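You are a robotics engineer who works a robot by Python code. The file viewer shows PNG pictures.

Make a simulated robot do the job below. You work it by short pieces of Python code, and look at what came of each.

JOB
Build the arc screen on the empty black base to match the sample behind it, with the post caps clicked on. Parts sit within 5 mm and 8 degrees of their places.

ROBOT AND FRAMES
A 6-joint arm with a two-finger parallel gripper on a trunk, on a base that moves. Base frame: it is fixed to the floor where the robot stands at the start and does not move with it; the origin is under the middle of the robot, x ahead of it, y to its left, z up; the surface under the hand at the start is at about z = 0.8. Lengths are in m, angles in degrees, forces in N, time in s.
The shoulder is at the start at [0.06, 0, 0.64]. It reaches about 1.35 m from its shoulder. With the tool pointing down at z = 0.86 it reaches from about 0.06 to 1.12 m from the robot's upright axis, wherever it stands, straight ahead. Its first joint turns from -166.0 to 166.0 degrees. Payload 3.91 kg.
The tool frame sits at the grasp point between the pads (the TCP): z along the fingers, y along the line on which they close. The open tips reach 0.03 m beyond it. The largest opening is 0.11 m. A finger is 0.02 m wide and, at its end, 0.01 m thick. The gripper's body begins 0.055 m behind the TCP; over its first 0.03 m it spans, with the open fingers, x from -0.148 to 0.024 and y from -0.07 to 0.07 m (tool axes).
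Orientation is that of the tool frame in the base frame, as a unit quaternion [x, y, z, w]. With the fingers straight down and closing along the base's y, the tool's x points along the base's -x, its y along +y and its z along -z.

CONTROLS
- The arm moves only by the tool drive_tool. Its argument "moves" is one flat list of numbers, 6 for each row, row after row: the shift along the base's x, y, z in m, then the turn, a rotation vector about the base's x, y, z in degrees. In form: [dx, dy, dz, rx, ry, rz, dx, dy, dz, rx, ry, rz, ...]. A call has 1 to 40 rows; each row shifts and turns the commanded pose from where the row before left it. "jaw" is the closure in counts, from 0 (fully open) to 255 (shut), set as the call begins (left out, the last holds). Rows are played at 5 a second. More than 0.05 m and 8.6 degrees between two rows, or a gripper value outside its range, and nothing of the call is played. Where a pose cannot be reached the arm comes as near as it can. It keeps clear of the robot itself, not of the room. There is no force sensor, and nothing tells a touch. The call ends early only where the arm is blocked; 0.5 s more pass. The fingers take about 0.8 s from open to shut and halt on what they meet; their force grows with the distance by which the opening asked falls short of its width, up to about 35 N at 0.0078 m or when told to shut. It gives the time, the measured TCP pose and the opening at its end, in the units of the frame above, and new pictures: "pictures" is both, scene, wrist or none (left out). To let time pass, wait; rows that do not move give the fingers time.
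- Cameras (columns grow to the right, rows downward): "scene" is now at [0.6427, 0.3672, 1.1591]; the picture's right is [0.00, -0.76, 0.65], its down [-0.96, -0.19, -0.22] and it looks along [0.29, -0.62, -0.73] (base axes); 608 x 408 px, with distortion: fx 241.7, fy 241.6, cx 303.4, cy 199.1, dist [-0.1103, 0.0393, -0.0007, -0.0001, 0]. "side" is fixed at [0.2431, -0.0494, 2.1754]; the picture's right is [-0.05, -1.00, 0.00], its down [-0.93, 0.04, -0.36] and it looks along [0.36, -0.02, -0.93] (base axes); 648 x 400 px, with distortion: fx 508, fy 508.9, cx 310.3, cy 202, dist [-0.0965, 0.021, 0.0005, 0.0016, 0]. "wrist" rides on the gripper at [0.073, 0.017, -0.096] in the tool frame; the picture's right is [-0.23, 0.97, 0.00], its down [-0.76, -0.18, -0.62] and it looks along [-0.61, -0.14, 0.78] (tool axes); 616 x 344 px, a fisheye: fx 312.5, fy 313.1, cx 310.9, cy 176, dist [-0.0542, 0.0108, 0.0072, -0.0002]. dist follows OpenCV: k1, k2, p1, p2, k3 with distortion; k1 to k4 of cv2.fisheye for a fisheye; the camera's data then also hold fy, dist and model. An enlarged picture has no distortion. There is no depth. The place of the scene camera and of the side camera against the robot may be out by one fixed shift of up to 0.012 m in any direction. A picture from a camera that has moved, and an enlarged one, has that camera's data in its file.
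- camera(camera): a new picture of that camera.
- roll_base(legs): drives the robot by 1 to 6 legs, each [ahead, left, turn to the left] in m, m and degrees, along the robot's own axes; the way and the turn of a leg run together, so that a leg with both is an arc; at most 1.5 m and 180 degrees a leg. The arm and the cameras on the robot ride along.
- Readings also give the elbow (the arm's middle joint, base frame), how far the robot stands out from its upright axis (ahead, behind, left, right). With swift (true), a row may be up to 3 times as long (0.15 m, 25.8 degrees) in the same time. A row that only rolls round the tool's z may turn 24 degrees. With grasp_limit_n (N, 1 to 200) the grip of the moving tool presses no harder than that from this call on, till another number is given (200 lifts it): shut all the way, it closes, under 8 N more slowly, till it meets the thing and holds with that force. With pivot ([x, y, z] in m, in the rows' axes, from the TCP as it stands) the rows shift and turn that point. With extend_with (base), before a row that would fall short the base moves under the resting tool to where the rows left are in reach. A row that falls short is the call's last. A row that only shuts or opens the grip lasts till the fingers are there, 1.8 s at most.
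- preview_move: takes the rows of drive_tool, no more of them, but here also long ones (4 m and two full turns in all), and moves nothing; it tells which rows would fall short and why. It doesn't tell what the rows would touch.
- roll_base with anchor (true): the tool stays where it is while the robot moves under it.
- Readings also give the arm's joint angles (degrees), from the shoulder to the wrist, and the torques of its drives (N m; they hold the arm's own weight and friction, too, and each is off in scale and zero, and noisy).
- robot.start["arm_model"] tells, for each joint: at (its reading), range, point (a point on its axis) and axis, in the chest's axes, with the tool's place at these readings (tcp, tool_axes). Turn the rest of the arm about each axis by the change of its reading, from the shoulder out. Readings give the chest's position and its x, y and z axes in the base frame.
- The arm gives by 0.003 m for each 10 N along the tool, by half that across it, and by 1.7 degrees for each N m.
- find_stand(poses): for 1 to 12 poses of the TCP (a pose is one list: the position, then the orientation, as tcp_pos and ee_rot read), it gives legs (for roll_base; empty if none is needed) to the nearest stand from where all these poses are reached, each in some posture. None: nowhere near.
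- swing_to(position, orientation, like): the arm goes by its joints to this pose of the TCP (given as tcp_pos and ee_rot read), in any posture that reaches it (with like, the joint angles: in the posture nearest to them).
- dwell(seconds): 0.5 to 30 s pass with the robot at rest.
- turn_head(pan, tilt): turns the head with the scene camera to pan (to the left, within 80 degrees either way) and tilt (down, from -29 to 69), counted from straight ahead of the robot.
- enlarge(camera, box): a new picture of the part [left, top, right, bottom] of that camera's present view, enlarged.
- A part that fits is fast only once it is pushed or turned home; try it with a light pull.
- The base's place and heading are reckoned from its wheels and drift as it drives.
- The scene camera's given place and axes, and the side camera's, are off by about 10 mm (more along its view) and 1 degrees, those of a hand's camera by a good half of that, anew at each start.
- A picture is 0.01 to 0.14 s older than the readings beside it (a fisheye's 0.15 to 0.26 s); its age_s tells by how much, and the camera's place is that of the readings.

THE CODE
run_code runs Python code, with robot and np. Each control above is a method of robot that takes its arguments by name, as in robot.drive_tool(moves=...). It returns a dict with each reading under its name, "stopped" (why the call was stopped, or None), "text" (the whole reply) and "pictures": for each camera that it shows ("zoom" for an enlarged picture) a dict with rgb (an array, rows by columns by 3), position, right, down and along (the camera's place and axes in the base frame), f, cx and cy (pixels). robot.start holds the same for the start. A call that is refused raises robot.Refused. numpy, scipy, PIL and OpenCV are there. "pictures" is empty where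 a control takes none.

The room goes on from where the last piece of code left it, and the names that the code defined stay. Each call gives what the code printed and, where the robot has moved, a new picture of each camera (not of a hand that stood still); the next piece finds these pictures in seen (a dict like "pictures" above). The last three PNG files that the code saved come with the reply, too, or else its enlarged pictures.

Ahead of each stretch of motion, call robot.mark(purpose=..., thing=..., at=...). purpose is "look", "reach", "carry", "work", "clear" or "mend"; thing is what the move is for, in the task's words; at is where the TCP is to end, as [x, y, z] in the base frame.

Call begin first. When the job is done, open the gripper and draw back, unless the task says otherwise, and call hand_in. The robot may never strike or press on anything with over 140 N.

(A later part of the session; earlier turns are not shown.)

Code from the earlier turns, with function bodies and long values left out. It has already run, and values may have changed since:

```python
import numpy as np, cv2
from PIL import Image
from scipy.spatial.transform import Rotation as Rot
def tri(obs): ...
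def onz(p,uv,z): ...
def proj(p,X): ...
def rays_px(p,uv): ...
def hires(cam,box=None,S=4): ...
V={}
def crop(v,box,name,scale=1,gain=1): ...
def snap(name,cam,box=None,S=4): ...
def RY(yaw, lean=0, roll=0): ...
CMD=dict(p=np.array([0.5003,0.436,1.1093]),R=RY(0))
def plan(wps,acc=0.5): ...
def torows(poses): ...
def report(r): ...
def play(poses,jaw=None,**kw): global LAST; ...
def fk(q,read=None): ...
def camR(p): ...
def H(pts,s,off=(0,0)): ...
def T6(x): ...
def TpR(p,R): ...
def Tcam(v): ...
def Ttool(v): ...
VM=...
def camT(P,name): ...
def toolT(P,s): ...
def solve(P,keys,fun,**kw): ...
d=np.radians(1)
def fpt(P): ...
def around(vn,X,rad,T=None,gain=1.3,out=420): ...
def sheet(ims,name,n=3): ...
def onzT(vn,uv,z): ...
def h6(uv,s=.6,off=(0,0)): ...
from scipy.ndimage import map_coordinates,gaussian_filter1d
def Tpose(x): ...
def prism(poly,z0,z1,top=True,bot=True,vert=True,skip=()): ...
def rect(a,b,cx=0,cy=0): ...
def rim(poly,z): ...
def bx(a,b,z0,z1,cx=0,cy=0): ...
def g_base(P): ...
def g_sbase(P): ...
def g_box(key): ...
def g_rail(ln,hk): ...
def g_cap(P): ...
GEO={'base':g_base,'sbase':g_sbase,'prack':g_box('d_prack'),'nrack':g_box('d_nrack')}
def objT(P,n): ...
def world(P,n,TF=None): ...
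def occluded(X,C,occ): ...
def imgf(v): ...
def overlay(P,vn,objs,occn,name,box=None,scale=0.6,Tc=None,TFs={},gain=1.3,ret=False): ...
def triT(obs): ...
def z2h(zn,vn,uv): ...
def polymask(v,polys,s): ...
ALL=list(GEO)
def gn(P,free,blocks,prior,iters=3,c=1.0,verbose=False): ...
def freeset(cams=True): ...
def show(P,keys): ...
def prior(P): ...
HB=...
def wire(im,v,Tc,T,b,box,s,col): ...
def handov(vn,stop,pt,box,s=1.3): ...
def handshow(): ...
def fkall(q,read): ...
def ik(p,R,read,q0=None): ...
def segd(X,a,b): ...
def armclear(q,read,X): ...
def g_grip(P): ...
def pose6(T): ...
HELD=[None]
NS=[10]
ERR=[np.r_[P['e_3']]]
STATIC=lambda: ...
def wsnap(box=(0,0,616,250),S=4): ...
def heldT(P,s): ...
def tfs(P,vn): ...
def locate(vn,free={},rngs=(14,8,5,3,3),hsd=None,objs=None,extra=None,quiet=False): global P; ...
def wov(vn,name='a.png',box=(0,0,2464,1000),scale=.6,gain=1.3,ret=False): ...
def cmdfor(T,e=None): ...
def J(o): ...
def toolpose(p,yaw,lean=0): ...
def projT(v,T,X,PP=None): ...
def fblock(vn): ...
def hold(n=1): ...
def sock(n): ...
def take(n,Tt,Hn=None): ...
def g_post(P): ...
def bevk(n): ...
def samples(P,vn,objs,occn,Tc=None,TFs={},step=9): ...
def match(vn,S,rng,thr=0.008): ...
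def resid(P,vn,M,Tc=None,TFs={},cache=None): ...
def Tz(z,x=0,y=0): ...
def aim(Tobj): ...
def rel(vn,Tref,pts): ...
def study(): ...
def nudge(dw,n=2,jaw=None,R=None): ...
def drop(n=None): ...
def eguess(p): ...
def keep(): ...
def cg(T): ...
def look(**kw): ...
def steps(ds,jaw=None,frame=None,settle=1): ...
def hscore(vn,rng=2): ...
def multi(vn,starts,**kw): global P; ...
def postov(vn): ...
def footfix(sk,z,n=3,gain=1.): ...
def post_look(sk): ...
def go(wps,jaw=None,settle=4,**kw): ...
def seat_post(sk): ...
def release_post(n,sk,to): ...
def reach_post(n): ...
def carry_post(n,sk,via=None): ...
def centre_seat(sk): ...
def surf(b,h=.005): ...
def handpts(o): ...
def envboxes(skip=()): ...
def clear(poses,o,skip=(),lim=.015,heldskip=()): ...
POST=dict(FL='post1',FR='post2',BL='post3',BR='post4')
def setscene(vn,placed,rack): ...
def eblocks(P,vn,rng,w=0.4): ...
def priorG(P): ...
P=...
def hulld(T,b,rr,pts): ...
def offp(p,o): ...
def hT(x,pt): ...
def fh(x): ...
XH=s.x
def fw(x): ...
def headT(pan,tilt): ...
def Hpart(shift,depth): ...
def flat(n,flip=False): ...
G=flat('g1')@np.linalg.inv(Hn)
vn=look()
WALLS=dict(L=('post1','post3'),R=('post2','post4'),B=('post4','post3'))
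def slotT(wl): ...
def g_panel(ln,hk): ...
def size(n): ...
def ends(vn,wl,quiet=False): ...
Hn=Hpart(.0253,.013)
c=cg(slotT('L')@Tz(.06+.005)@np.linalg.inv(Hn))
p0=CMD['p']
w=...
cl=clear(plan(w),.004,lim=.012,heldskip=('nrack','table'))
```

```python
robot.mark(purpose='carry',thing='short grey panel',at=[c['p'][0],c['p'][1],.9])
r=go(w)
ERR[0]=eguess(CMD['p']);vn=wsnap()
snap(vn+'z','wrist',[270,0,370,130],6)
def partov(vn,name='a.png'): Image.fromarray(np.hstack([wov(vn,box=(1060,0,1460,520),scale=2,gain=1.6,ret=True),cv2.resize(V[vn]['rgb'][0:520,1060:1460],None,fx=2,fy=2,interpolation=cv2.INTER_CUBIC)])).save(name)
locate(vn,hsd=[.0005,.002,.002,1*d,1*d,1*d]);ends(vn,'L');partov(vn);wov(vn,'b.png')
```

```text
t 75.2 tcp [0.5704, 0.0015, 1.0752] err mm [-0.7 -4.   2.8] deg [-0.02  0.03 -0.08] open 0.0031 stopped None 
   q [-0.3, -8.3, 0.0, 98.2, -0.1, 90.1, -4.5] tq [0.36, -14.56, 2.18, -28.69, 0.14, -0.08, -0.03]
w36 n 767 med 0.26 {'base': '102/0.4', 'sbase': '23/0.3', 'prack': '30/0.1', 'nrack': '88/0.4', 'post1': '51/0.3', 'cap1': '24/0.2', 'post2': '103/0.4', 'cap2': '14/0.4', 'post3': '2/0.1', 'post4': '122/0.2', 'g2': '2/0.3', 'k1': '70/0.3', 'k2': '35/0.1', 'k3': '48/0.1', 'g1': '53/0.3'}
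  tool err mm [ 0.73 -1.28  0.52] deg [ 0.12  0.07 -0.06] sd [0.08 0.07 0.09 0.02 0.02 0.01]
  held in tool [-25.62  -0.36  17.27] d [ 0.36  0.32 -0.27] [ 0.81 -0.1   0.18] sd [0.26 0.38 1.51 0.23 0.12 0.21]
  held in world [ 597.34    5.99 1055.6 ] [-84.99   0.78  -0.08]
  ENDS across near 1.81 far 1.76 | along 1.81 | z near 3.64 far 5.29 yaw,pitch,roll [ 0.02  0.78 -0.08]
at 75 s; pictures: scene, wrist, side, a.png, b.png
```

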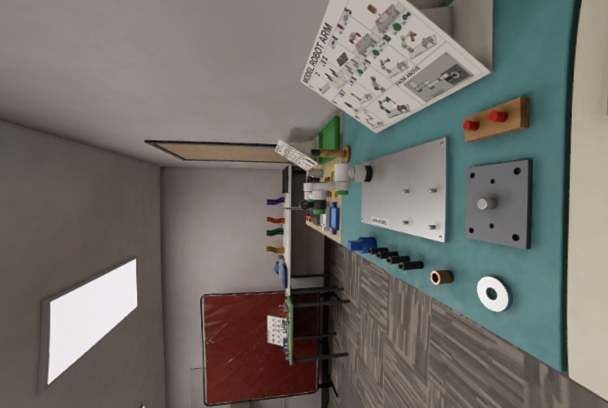

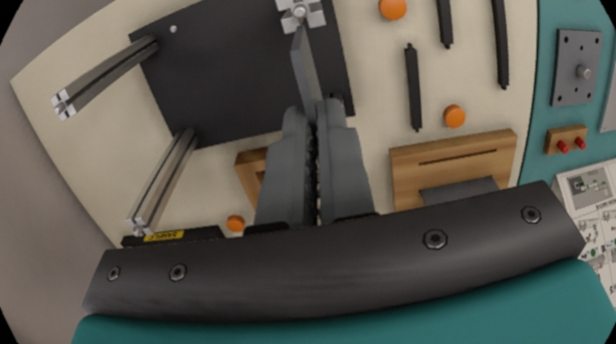

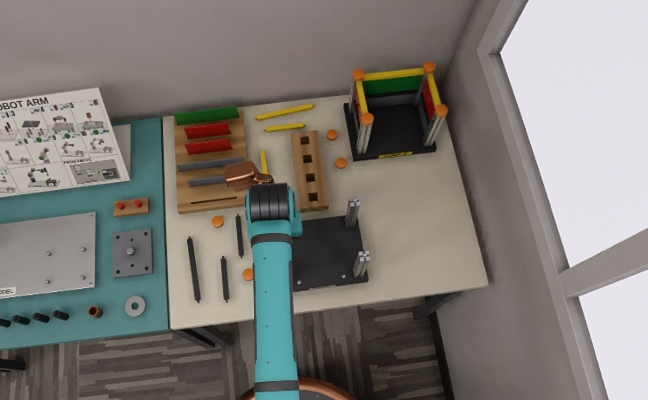

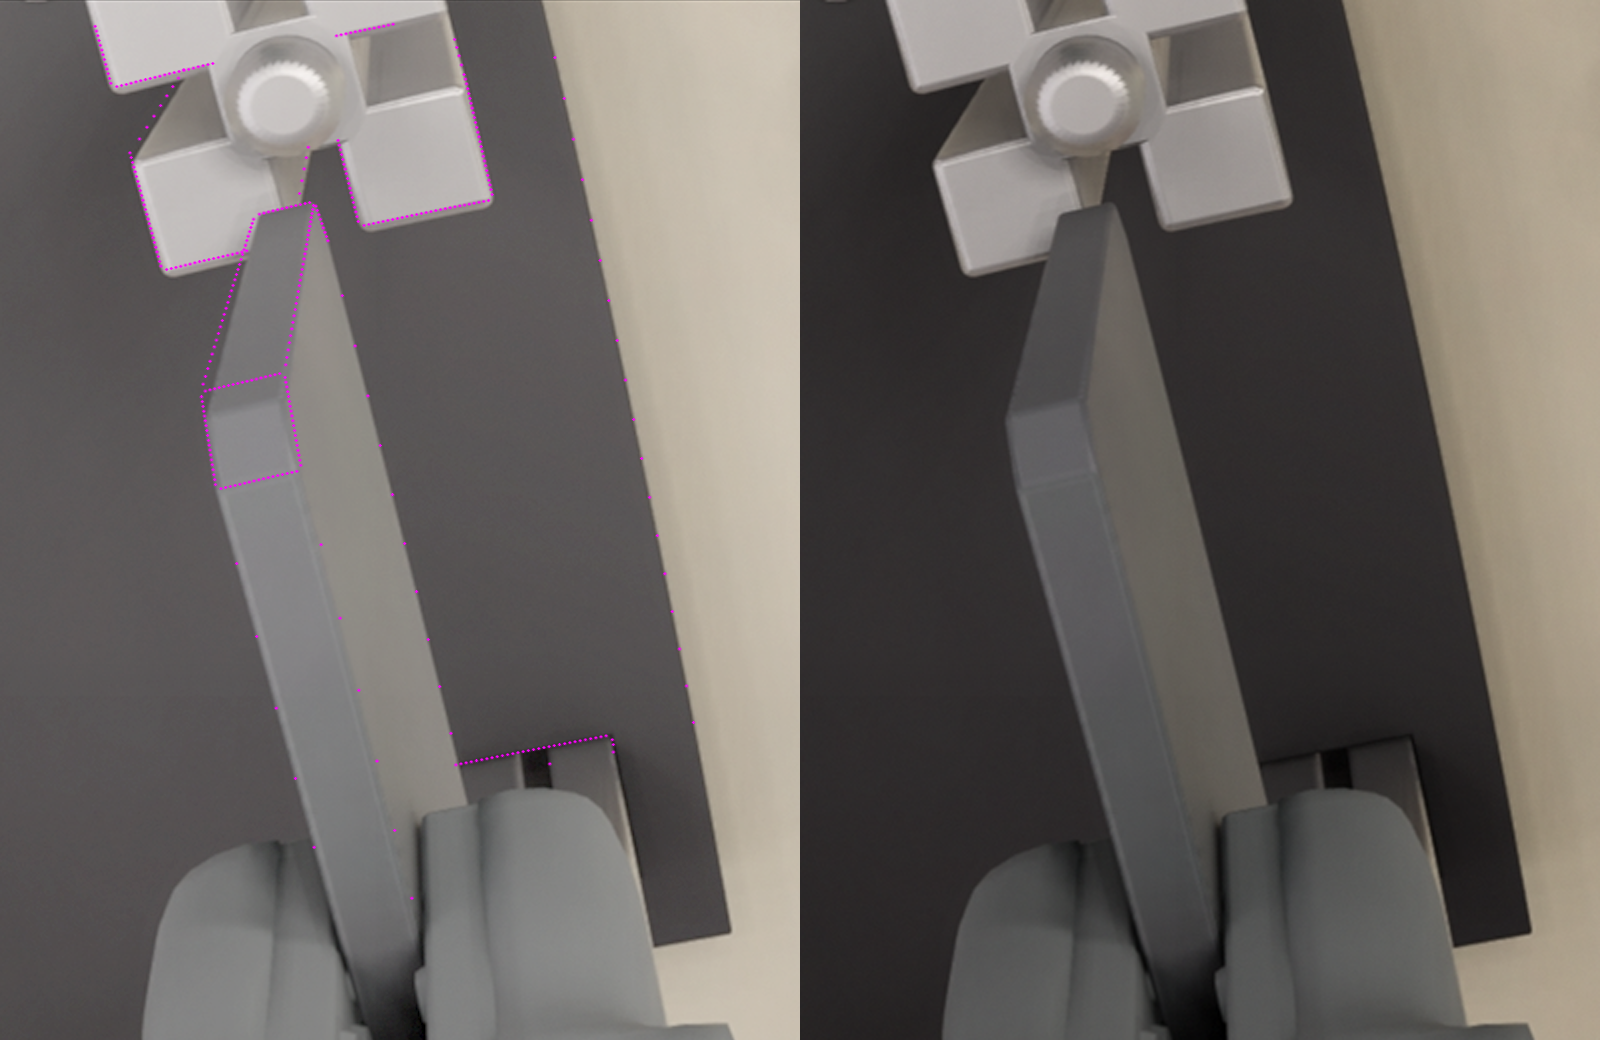

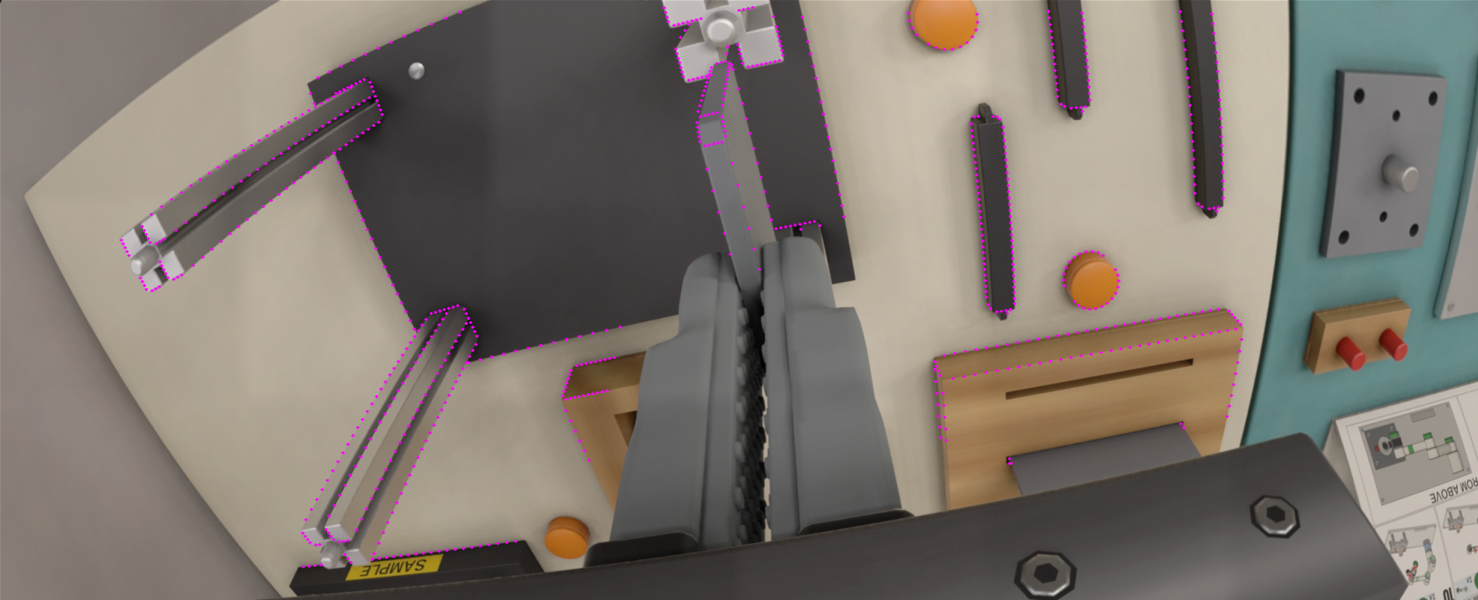

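```python
P['d_bev']=np.r_[P['d_bev'][:2],.0003];P['d_pan'][0]=.002;P['d_ten'][0]=.002;P['d_ch'][0]=.003
PANS=('g1','g2','g3','r1','r2','gr')
def bevk(n): return 0 if 'post' in n else 1 if n[0] in 'ky' or n[:2] in('sy','sk') else 2 if n in PANS else None
def samples(P,vn,objs,occn,Tc=None,TFs={},step=9):
    v=V[vn];Tc=camT(P,vn) if Tc is None else Tc;C=Tc[:3,3];Hh,Ww=v['rgb'].shape[:2]
    occ=[]
    for n in occn:
        _,B,T=world(P,n,TFs.get(n));occ.append((T,B))
    out={}
    for n in objs:
        W,_,_=world(P,n,TFs.get(n));mid=W[:,:2].mean(1);vd=C-mid;vd/=np.linalg.norm(vd,axis=1,keepdims=True)
        f1=(W[:,2]*vd).sum(1);f2=(W[:,3]*vd).sum(1)
        vis=np.maximum(f1,f2)>0.02
        if 'cap' in n: vis&=np.minimum(f1,f2)<0
        if not vis.any(): continue
        Lp=np.linalg.norm(W[:,0]-W[:,1],axis=1)*v['f']/np.linalg.norm(C-mid,axis=1)*np.sqrt(np.maximum(.03,1-(((W[:,1]-W[:,0])*vd).sum(1)/np.linalg.norm(W[:,0]-W[:,1],axis=1))**2))
        hd=n==v.get('held');I=[];Tt=[]
        for i in np.where(vis)[0]:
            k=int(np.clip(Lp[i]/(step*.7 if hd else step),1,300 if hd else 50));I+=[i]*k;Tt+=list((np.arange(k)+1)/(k+1))
        I=np.array(I);Tt=np.array(Tt);W=W[I];dd=W[:,1]-W[:,0];X=W[:,0]+Tt[:,None]*dd;L=np.linalg.norm(dd,axis=1)
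        k=bevk(n);dl=np.zeros_like(X);ok=np.ones(len(X),bool)
        if k is not None:
            vd=C-X;dist=np.linalg.norm(vd,axis=1);vd/=dist[:,None];n1,n2=W[:,2],W[:,3];f1=(n1*vd).sum(1);f2=(n2*vd).sum(1);sil=np.minimum(f1,f2)<0
            m=np.abs(f2)[:,None]*n1+np.abs(f1)[:,None]*n2;m/=np.linalg.norm(m,axis=1,keepdims=True)
            m[~sil]=((n1+n2)/np.linalg.norm(n1+n2,axis=1,keepdims=True))[~sil];dl=m-(n1+n2)/(1+(n1*n2).sum(1))[:,None]
            ok=sil|(P['d_bev'][k]*v['f']/dist<1.8)
            if k==2: ok|=L<.0041
            if k==1: dl[I>=12]=0;ok|=I>=12
            Xb=X+dl*P['d_bev'][k]
            ok&=(np.minimum(Tt,1-Tt)*L>P['d_bev'][k]*1.2)
        else: Xb=X
        ok&=((X-C)@Tc[:3,2]>0.3*np.linalg.norm(X-C,axis=1))
        u=projT(v,Tc,Xb,P);ok&=(u[:,0]>10)&(u[:,0]<Ww-10)&(u[:,1]>8)&(u[:,1]<Hh-10)
        ui=np.clip(u,0,[Ww-1,Hh-1]).astype(int);ok&=v['sharp'][ui[:,1],ui[:,0]]
        if 'mask' in v: ok&=~v['mask'][ui[:,1],ui[:,0]]
        if ok.sum()==0: continue
        ok[ok]=~occluded(X[ok],C,occ)
        if ok.sum()==0: continue
        tg=projT(v,Tc,Xb+1e-4*dd/L[:,None],P)-u;tg/=np.linalg.norm(tg,axis=1,keepdims=True)+1e-12
        out[n]=dict(I=I[ok],t=Tt[ok],u=u[ok],n=np.c_[-tg[ok,1],tg[ok,0]],dl=dl[ok])
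    return out
P['H0']=Hpart(.0253,.0131);P['h']=np.zeros(6);P['H0'][1,3]=-.0004
P['o_post1'][0]+=.0003
HS=[.0005,.0005,.0004,.5*d,1*d,1*d]
locate(vn,hsd=HS,free={'o_post1':[0,1,3],'d_ch':[0]},rngs=(8,6,4,3,3));ends(vn,'L');partov(vn)
for k,n in POST.items(): print(k,(np.linalg.inv(sock(k))@objT(P,n))[:3,3]*1000)
```

```text
w36 n 1136 med 0.23 {'base': '144/0.3', 'sbase': '33/0.2', 'prack': '34/0.2', 'nrack': '141/0.4', 'post1': '56/0.3', 'cap1': '24/0.2', 'post2': '187/0.6', 'cap2': '16/0.3', 'post3': '2/0.1', 'post4': '188/0.2', 'g2': '5/0.5', 'k1': '80/0.3', 'k2': '45/0.1', 'k3': '78/0.1', 'g1': '103/0.1'}
  tool err mm [ 0.74 -1.3   0.54] deg [ 0.12  0.07 -0.06] sd [0.1  0.15 0.08 0.02 0.02 0.02]
  held in tool [-26.29  -0.32  16.77] d [-0.08  0.99  0.13] [ 0.06 -0.06  0.12] sd [0.14 0.11 0.39 0.15 0.06 0.14]
  held in world [ 598.01    6.06 1056.12] [-85.05   0.03  -0.04]
o_post1 [526.31   1.5  991.13] [ 5.04 -0.01  0.02]
d_ch [2.95]
  ENDS across near 1.70 far 1.78 | along 1.70 | z near 4.95 far 5.02 yaw,pitch,roll [-0.04  0.03 -0.04]
FL [ -0.2448  -0.3236 169.8973]
FR [  0.2285  -0.0638 169.8971]
BL [  0.0785   0.0647 169.8977]
BR [  0.2429   0.2103 169.897 ]
at 75 s; pictures: a.png
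```

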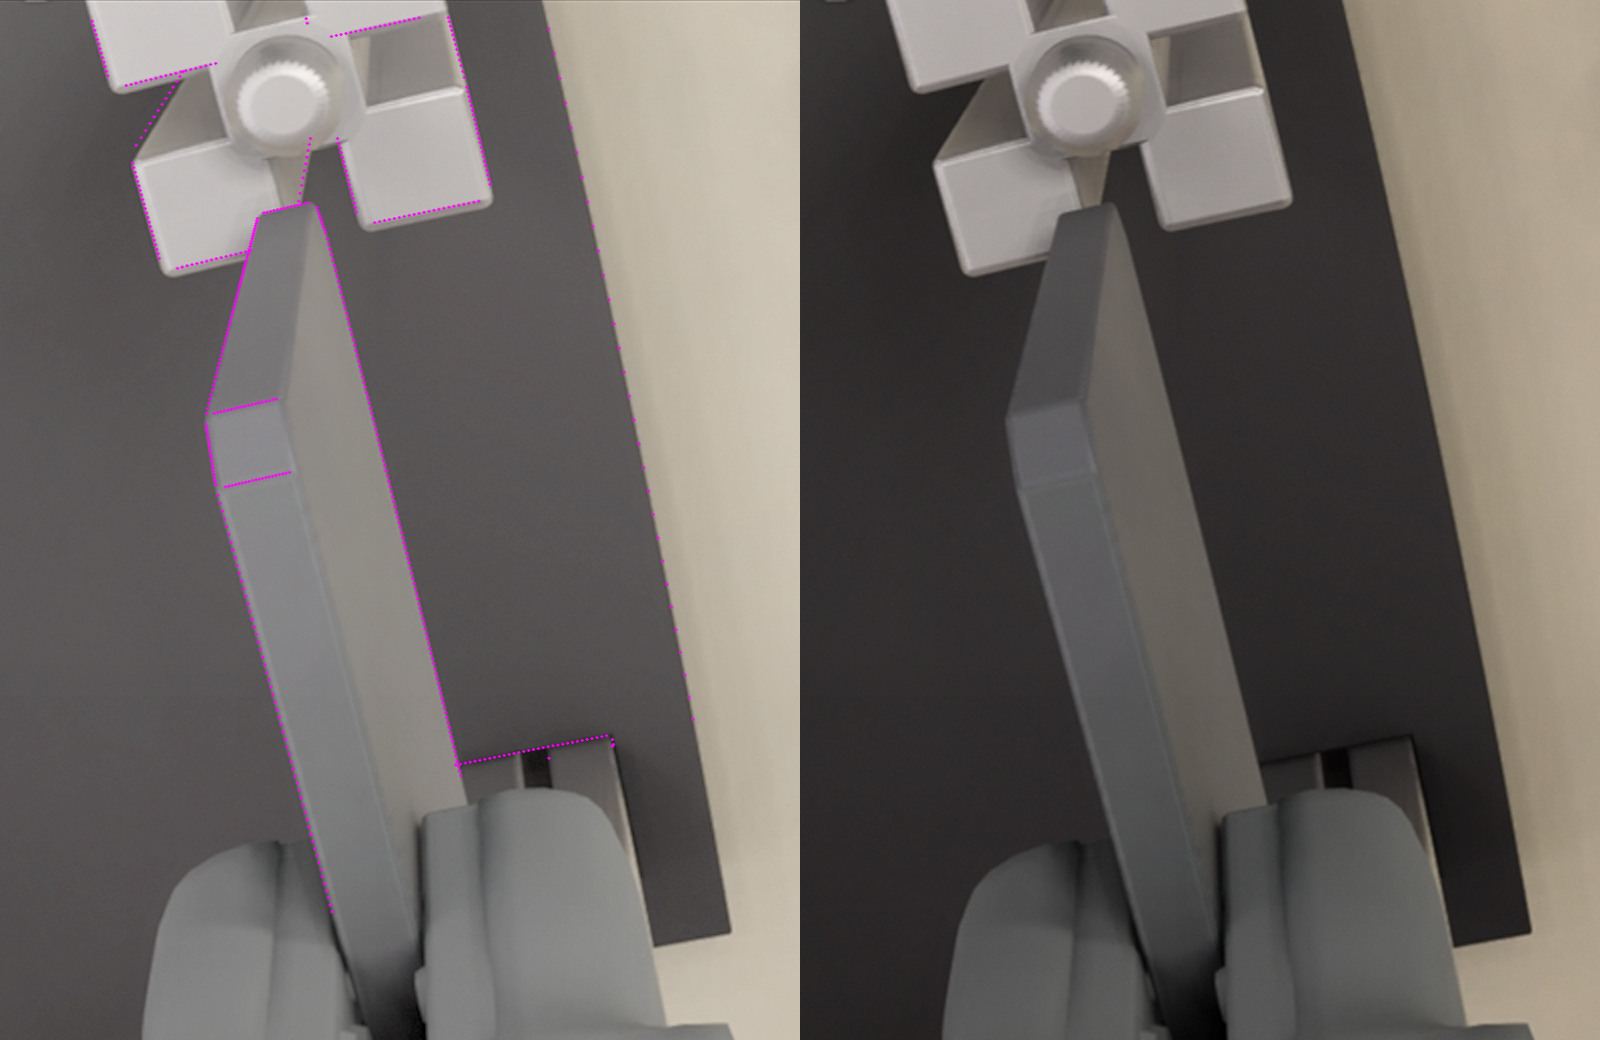

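```python
def match(vn,S,rng,thr=0.008):
    F=imgf(V[vn]);ss=np.arange(-rng-2,rng+2.01,.5);out={}
    for n,s in S.items():
        u,nn=s['u'],s['n'];tg=np.c_[nn[:,1],-nn[:,0]];pr=0
        for k in(-2.5,-1,1,2.5):
            g=(u[:,None]+ss[None,:,None]*nn[:,None]+k*tg[:,None]).astype(np.float32)
            pr=pr+cv2.remap(F,g[...,0],g[...,1],cv2.INTER_LINEAR)/4
        G=np.linalg.norm(gaussian_filter1d(pr,1.0,axis=1,order=1),axis=2)*2
        pk=(G[:,1:-1]>=G[:,:-2])&(G[:,1:-1]>G[:,2:])&(G[:,1:-1]>thr)&(np.abs(ss[1:-1])<=rng)
        sc=np.where(pk,np.minimum(G[:,1:-1],0.2)*np.exp(-.5*(ss[1:-1]/(0.8*rng))**2),0);j=sc.argmax(1)+1;ok=sc.max(1)>0;ii=np.arange(len(u))
        a,b,c=G[ii,j-1],G[ii,j],G[ii,j+1];off=ss[j]+.5*.5*(a-c)/np.minimum(a-2*b+c,-1e-9)
        if ok.sum(): out[n]=dict(I=s['I'][ok],t=s['t'][ok],n=nn[ok],u=(u+off[:,None]*nn)[ok],off=off[ok],dl=s['dl'][ok])
    return out
P['d_ch'][0]=.003
locate(vn,hsd=HS,free={'o_post1':[0,1,3],'o_post2':[0,1,3]},rngs=(8,7,6,4,3,3));ends(vn,'L');partov(vn)
def posts():
    for k,n in POST.items(): print(k,((np.linalg.inv(sock(k))@objT(P,n))[:3,3]*1000).round(2),end=' ')
    print()
posts()
M=match(vn,samples(P,vn,['post1'],ALL+['grip'],TFs=tfs(P,vn)),6)['post1']
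for i in np.unique(M['I']): print(i,(M['I']==i).sum(),M['n'][M['I']==i].mean(0).round(1),np.median(M['off'][M['I']==i]).round(2))
```

```text
w36 n 1142 med 0.24 {'base': '145/0.3', 'sbase': '33/0.3', 'prack': '34/0.2', 'nrack': '141/0.4', 'post1': '58/0.2', 'cap1': '24/0.2', 'post2': '190/0.4', 'cap2': '16/0.3', 'post3': '2/0.1', 'post4': '188/0.2', 'g2': '4/0.6', 'k1': '81/0.3', 'k2': '45/0.1', 'k3': '78/0.1', 'g1': '103/0.1'}
  tool err mm [ 0.71 -1.28  0.57] deg [ 0.12  0.07 -0.06] sd [0.13 0.18 0.1  0.03 0.03 0.02]
  held in tool [-26.29  -0.32  16.8 ] d [-0.08  0.99  0.1 ] [ 0.1  -0.06  0.13] sd [0.13 0.11 0.39 0.15 0.06 0.14]
  held in world [ 597.98    6.08 1056.12] [-85.03   0.07  -0.04]
o_post1 [526.87   1.56 991.13] [ 5.   -0.01  0.02]
o_post2 [ 543.72 -197.62  991.13] [5.24 0.   0.02]
  ENDS across near 1.70 far 1.74 | along 1.43 | z near 4.91 far 5.06 yaw,pitch,roll [-0.02  0.07 -0.04]
FL [  0.31  -0.31 169.9 ] FR [  0.31  -0.2  169.9 ] BL [  0.08   0.06 169.9 ] BR [  0.24   0.21 169.9 ] 
0 7 [0.2 1. ] 0.14
1 7 [ 1.  -0.2] -0.08
3 5 [-1.   0.2] -0.25
10 4 [-1.   0.3] -0.41
11 5 [0.2 1. ] 0.15
14 7 [-1.   0.3] 0.27
20 3 [-1.  -0.2] 0.04
21 4 [-0.8 -0.5] -0.25
22 6 [0.2 1. ] -4.34
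25 1 [-1.   0.3] -1.9
33 6 [0.2 1. ] -0.28
36 5 [-1.   0.3] 0.13
at 75 s; pictures: a.png
```

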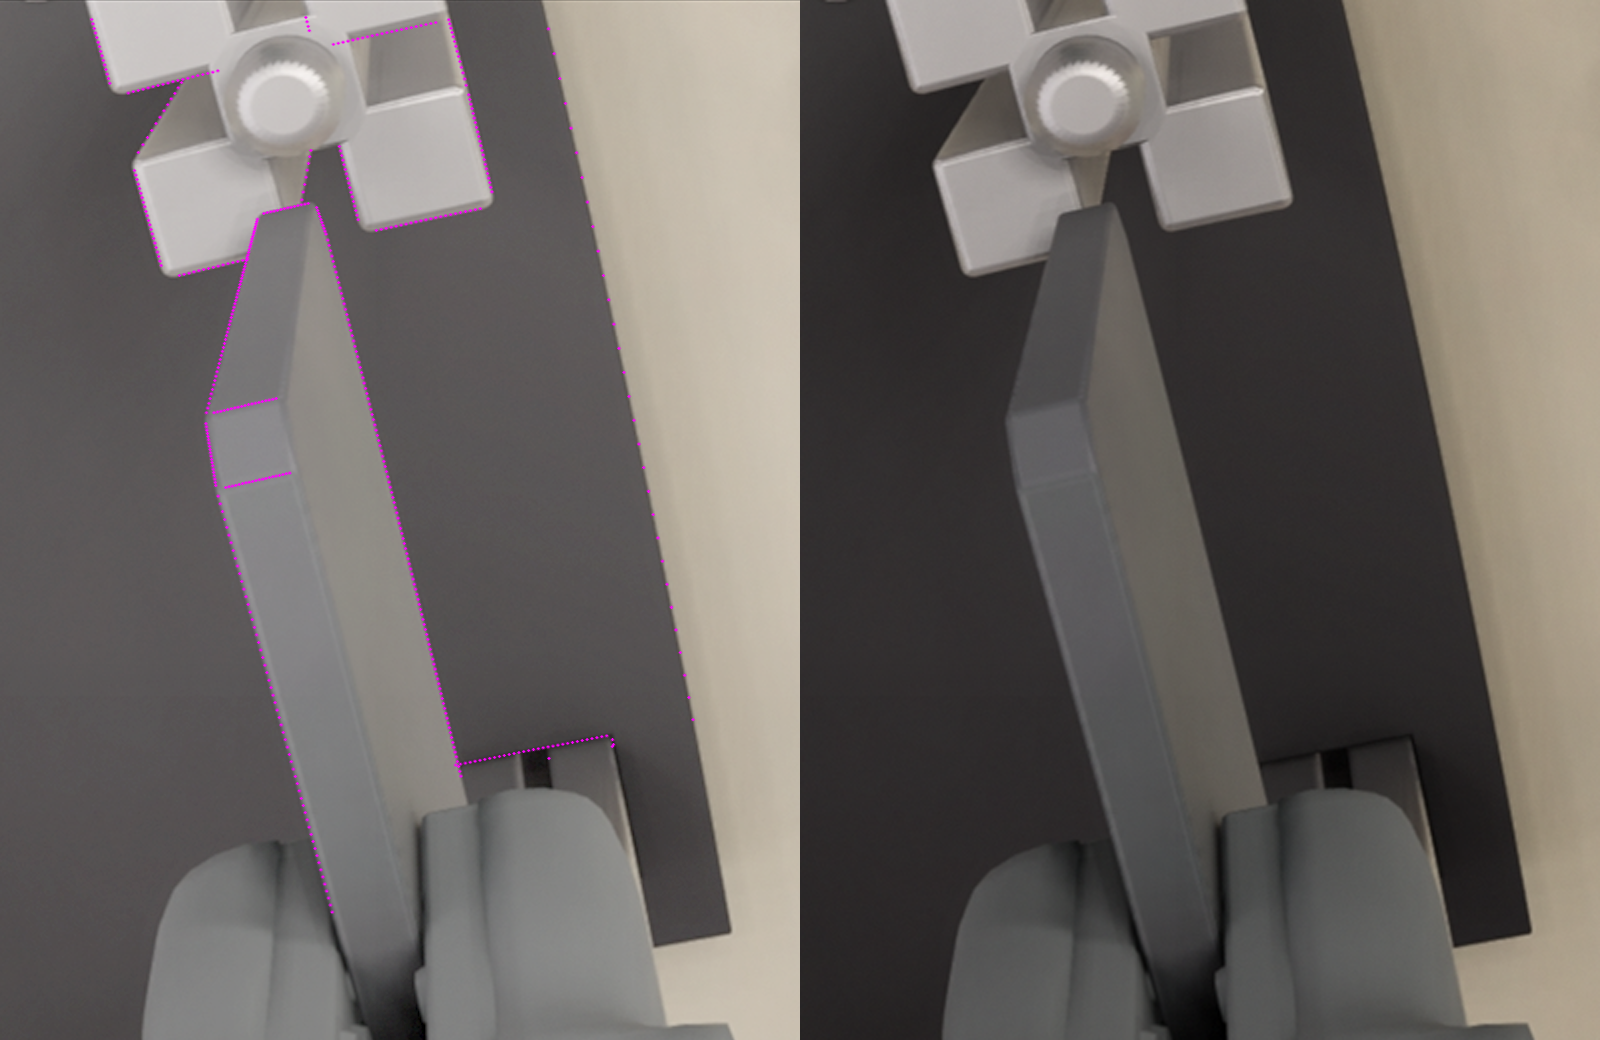

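```python
keep()
def delta(wl,z,rot=True,bias=(0,0,0)):
    """command that sets the held part's lower edge z mm over the post tops"""
    n=HELD[0];l,h=size(n);S_=slotT(wl);Tc=heldT(P,NS[0]);Tt=toolT(P,NS[0])
    w=pose6(np.linalg.inv(S_)@Tc);Td=S_@Tpose([0,0,0,0 if rot else w[3],w[4] if abs(w[4])<.3*d else 0,w[5] if abs(w[5])<.3*d else 0])
    Td[:3,3]=S_[:3,3]+[0,0,z/1000]+Td[:3,2]*h
    D=Td@np.linalg.inv(Tc);Tn=D@Tt
    return CMD['p']+Tn[:3,3]-Tt[:3,3]+np.array(bias)/1000,Rot.from_matrix(D[:3,:3])*CMD['R']
def glide(p,R,fr=((.6,.4),(1,.8),(1,1)),settle=4):
    p0,R_=CMD['p'].copy(),CMD['R'];rv=(R*R_.inv()).as_rotvec()
    out=[(p0+(p-p0)*[a,a,b],Rot.from_rotvec(rv*a)*R_) for a,b in fr];return play(out+[out[-1]]*settle)
HT_=[.0002,.0002,.0002,.15*d,.1*d,.15*d]
def part_look(wl,freepost=True):
    vn=wsnap();locate(vn,hsd=HT_,free={'o_'+WALLS[wl][0]:[0,1]} if freepost else {},rngs=(12,8,6,4,3,3));a,b=ends(vn,wl);partov(vn);return a,b
r=glide(*delta('L',1.2,bias=(0,-.5,0)))
a,b=part_look('L')
```

```text
t 76.7 tcp [0.5686, 0.0032, 1.0691] err mm [-0.9 -3.3  0.5] deg [-0.02  0.03 -0.1 ] open 0.0031 stopped None 
   q [-0.5, -8.5, 0.0, 98.8, -0.1, 89.6, -4.3] tq [0.75, -14.66, 2.44, -27.73, 0.16, -0.23, -0.13]
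w37 n 1094 med 0.22 {'base': '138/0.2', 'prack': '35/0.3', 'nrack': '138/0.4', 'post1': '49/0.2', 'cap1': '24/0.2', 'post2': '194/0.4', 'cap2': '16/0.3', 'post4': '186/0.1', 'g2': '2/0.5', 'k1': '82/0.2', 'k2': '48/0.1', 'k3': '79/0.1', 'g1': '103/0.1'}
  tool err mm [ 0.41 -0.67 -0.08] deg [ 0.1   0.04 -0.07] sd [0.13 0.16 0.08 0.03 0.03 0.02]
  held in tool [-26.27  -0.31  16.81] d [-0.09  0.97  0.09] [ 0.09 -0.07  0.14] sd [0.09 0.07 0.19 0.1  0.05 0.09]
  held in world [ 596.11    7.78 1051.69] [-85.02   0.09  -0.07]
o_post1 [526.77   1.6  991.13] [ 5.   -0.01  0.02]
  ENDS across near -0.06 far -0.09 | along -0.22 | z near 0.46 far 0.65 yaw,pitch,roll [ 0.02  0.09 -0.07]
at 77 s; pictures: scene, wrist, side, a.png
```

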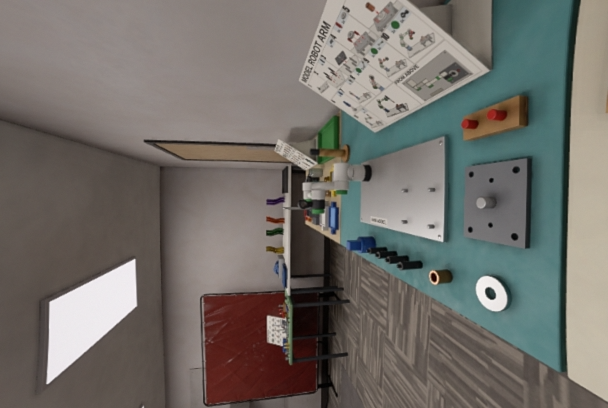

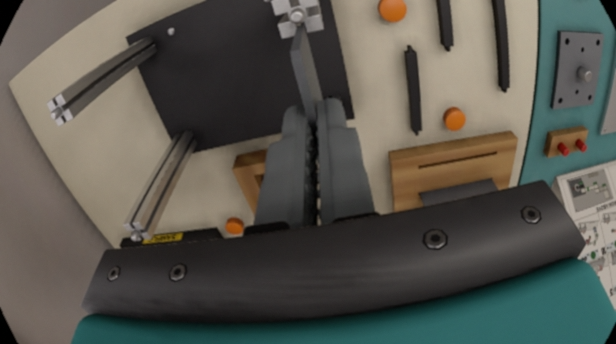

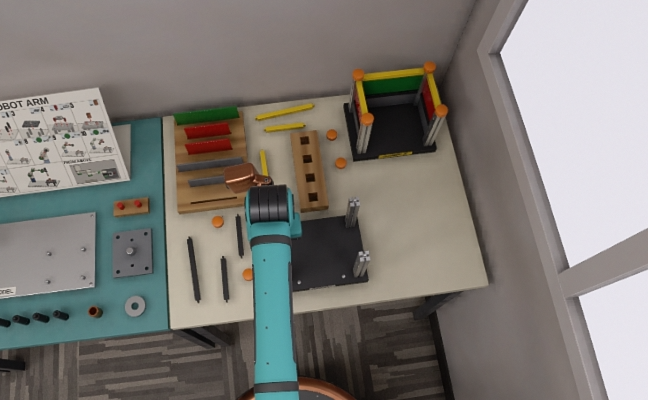

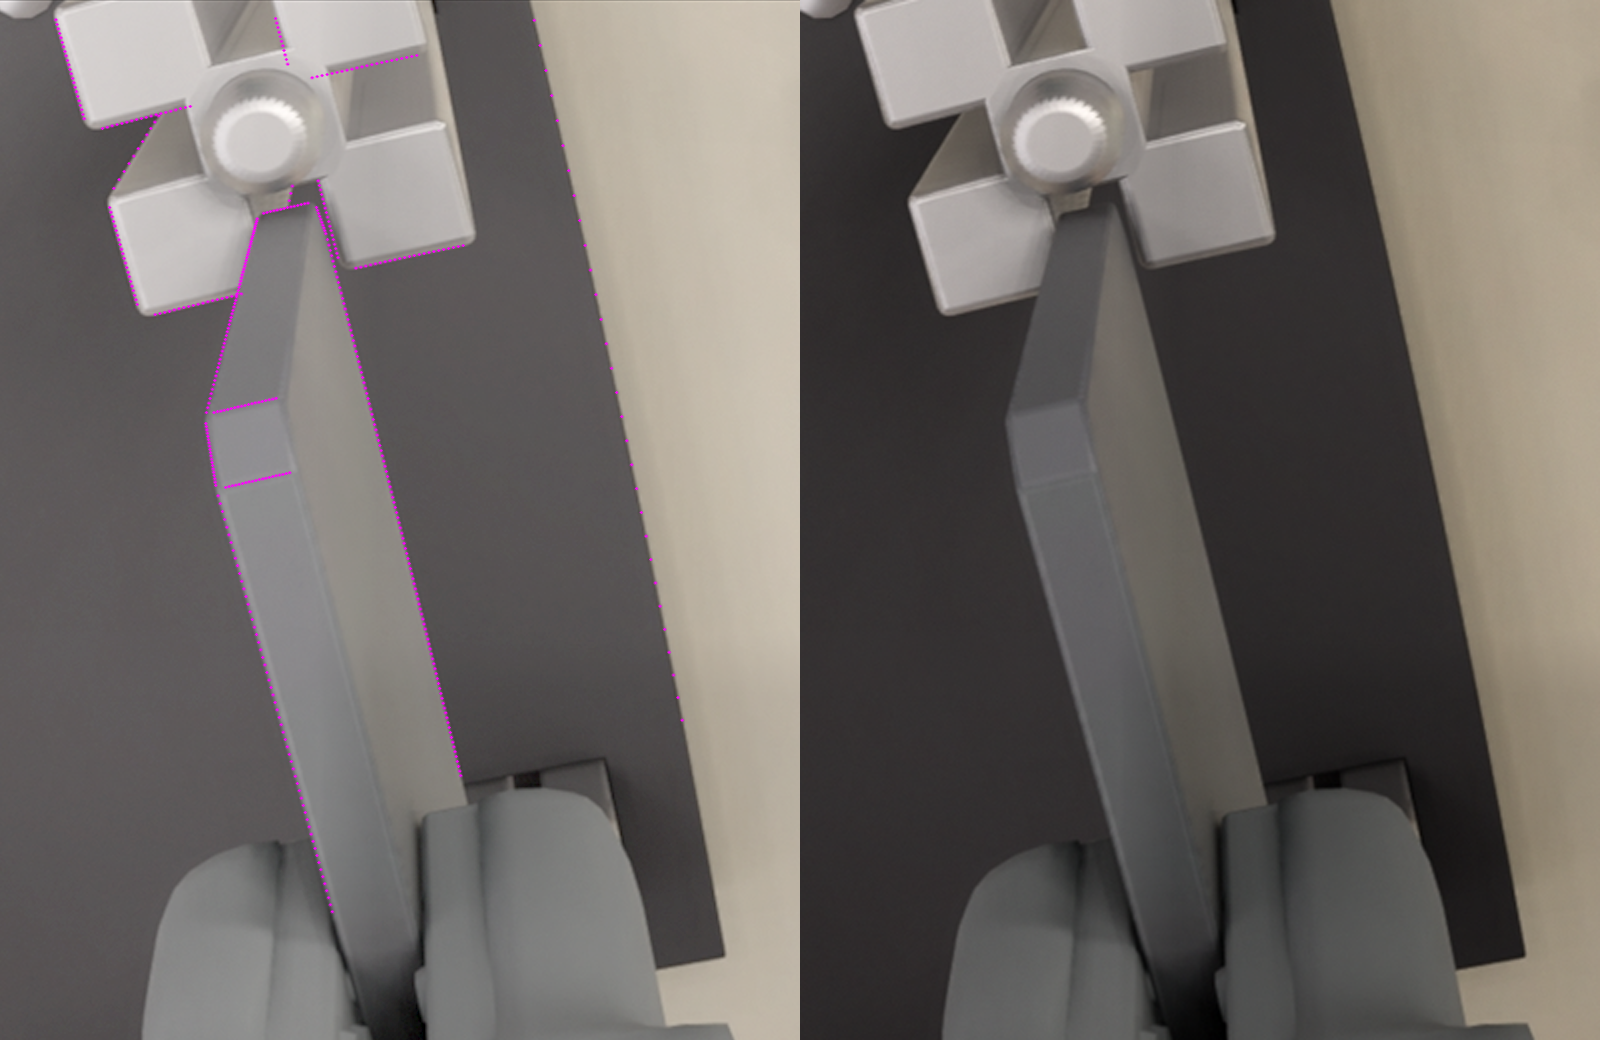

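```python
keep()
r=steps([(0.1,-.15,-.8),(0.1,0,-1.6),(0,0,-2.2)],settle=3)
def part_check(wl):
    vn=wsnap();locate(vn,hsd=[.0003,.001,.001,2*d,.3*d,.5*d],free={'o_'+WALLS[wl][0]:[0,1]},rngs=(12,8,6,4,3,3));a,b=ends(vn,wl);partov(vn);return a,b
a,b=part_check('L')
```

```text
t 78.0 tcp [0.5701, 0.0043, 1.0642] err mm [ 0.4 -2.1  0.2] deg [-0.02  0.03 -0.1 ] open 0.0031 stopped None 
   q [-0.5, -8.5, 0.0, 99.3, -0.1, 89.2, -4.4] tq [0.53, -15.0, 2.22, -27.63, 0.14, -0.13, -0.07]
w38 n 1092 med 0.22 {'base': '138/0.2', 'prack': '35/0.3', 'nrack': '135/0.4', 'post1': '47/0.2', 'cap1': '24/0.2', 'post2': '197/0.4', 'cap2': '16/0.3', 'post4': '189/0.1', 'k1': '82/0.2', 'k2': '49/0.1', 'k3': '79/0.1', 'g1': '101/0.1'}
  tool err mm [ 0.28 -0.69  0.47] deg [ 0.1   0.04 -0.07] sd [0.12 0.15 0.08 0.03 0.03 0.02]
  held in tool [-26.3   -0.31  16.9 ] d [-0.09  1.    0.  ] [ 0.09 -0.08  0.16] sd [0.15 0.22 0.88 0.16 0.08 0.14]
  held in world [ 596.21    7.64 1047.55] [-85.     0.08  -0.07]
o_post1 [526.76   1.59 991.13] [ 5.   -0.01  0.02]
  ENDS across near 0.10 far 0.03 | along -0.13 | z near -3.68 far -3.50 yaw,pitch,roll [ 0.03  0.08 -0.07]
at 78 s; pictures: scene, wrist, side, a.png
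```

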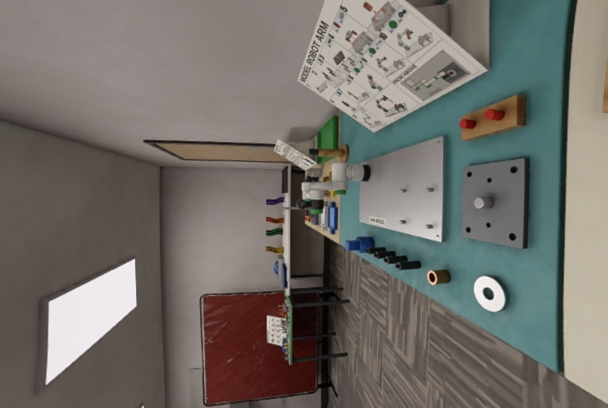

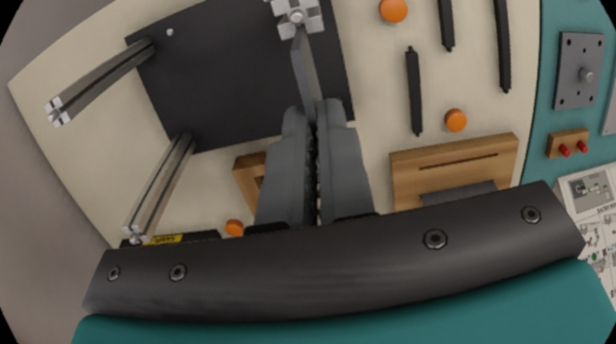

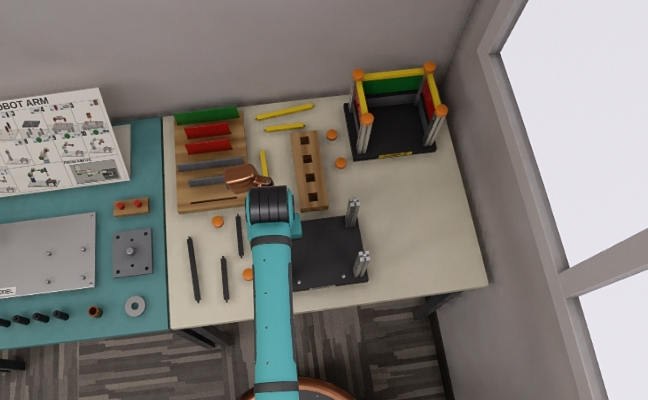

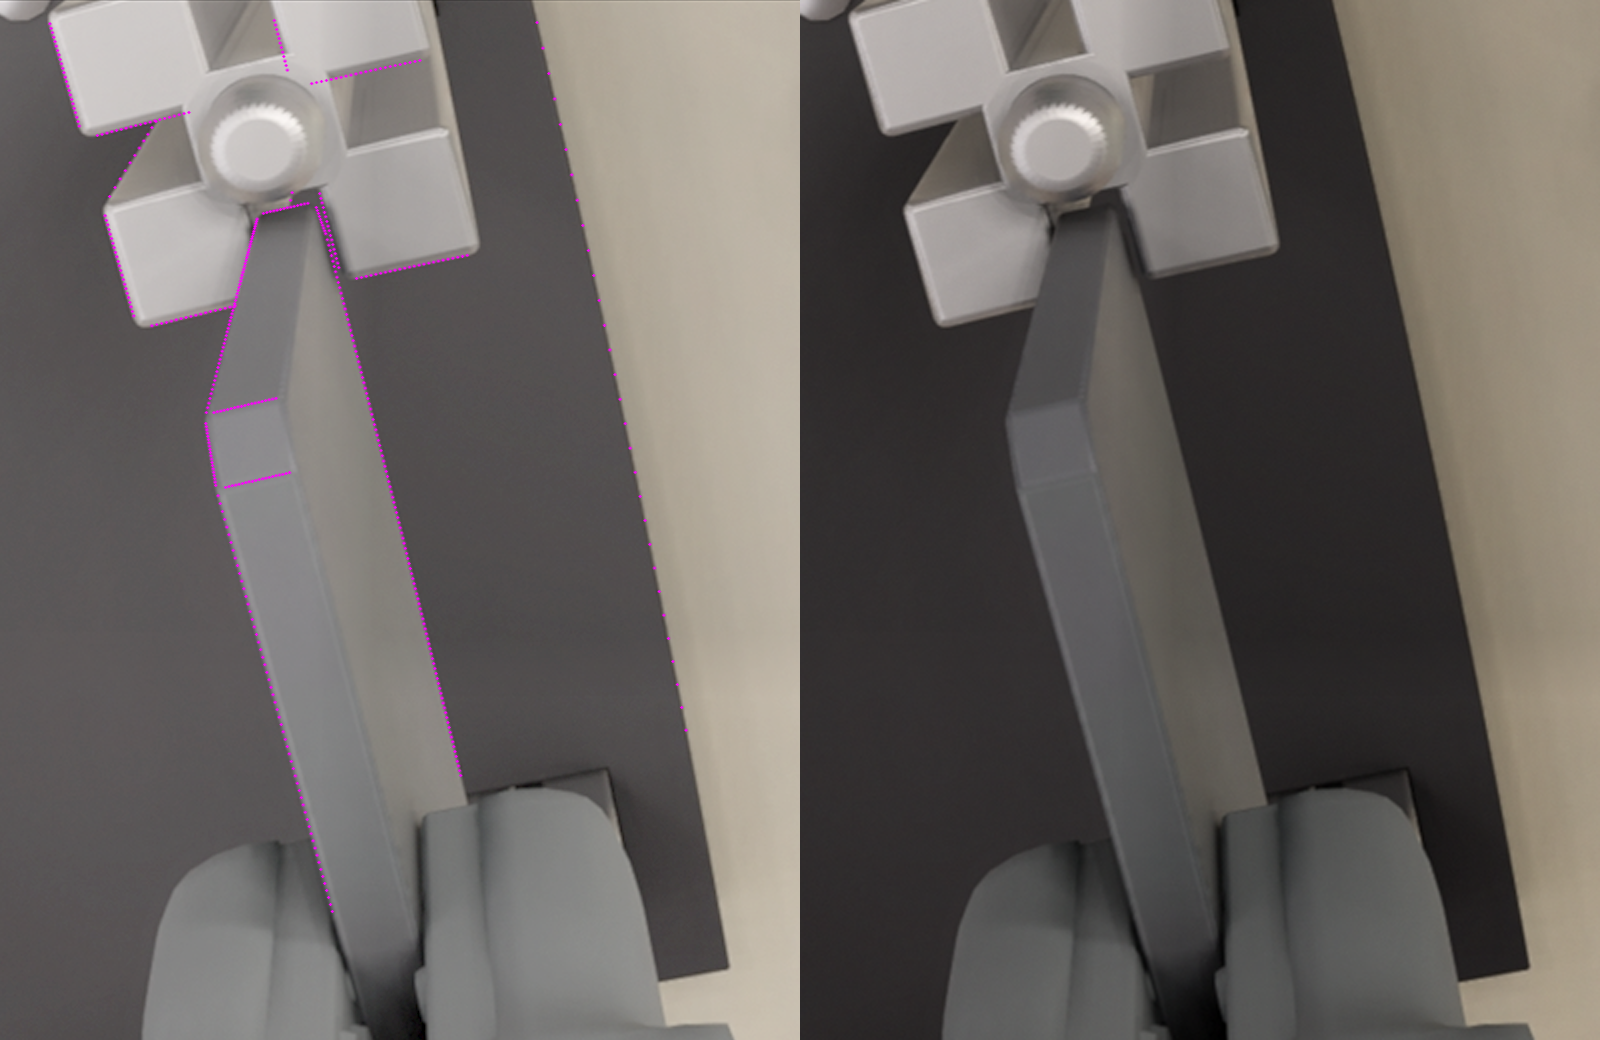

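```python
dz=-(169.9+(a[2]+b[2])/2)/1000
w=[dict(p=CMD['p']+[0,0,dz],v=.09)]
cl=clear(plan(w),.004,lim=.012,heldskip=ALL+['table']);print(dz,cl)
robot.mark(purpose='carry',thing='short grey panel',at=list(w[0]['p']))
r=go([dict(p=CMD['p']+[0,0,dz+.014],v=.09)],settle=3)
a,b=part_check('L');wov('w%d'%NS[0],'b.png')
```

```text
-0.1663101528481148 {'rail-post1': (7.2, 0.9), 'body-post1': (5.1, 1.0), 'head-post3': (7.1, 1.0), 'wbrk-post1': (4.5, 1.0), 'wcam-post1': (11.3, 1.0), 'brk-post3': (10.6, 1.0), 'flange-post1': (11.5, 1.0)}
t 80.7 tcp [0.5683, 0.0038, 0.9132] err mm [-1.4 -2.6  1.5] deg [-0.02  0.03 -0.1 ] open 0.0031 stopped None 
   q [-0.5, -7.4, 0.0, 114.3, -0.1, 73.1, -4.3] tq [0.19, -15.54, 1.73, -28.22, 0.23, -0.08, -0.04]
w39 n 616 med 0.29 {'base': '102/1.2', 'post1': '116/0.2', 'post2': '92/0.4', 'cap2': '46/0.3', 'k1': '74/0.2', 'k2': '87/0.4', 'k3': '99/0.2'}
  tool err mm [ 0.26 -0.12  0.15] deg [ 0.09  0.09 -0.09] sd [0.06 0.08 0.04 0.02 0.03 0.02]
  held in tool [-26.3   -0.31  16.9 ] d [-0.09  1.    0.  ] [ 0.09 -0.08  0.16] sd [0.3  1.   1.   1.34 0.3  0.48]
  held in world [596.17   8.19 894.9 ] [-85.02   0.04  -0.08]
o_post1 [526.74   1.98 991.13] [ 5.   -0.01  0.02]
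  ENDS across near -0.08 far -0.49 | along -0.18 | z near -156.27 far -156.20 yaw,pitch,roll [ 0.19  0.04 -0.08]
at 81 s; pictures: scene, wrist, side, a.png, b.png
```

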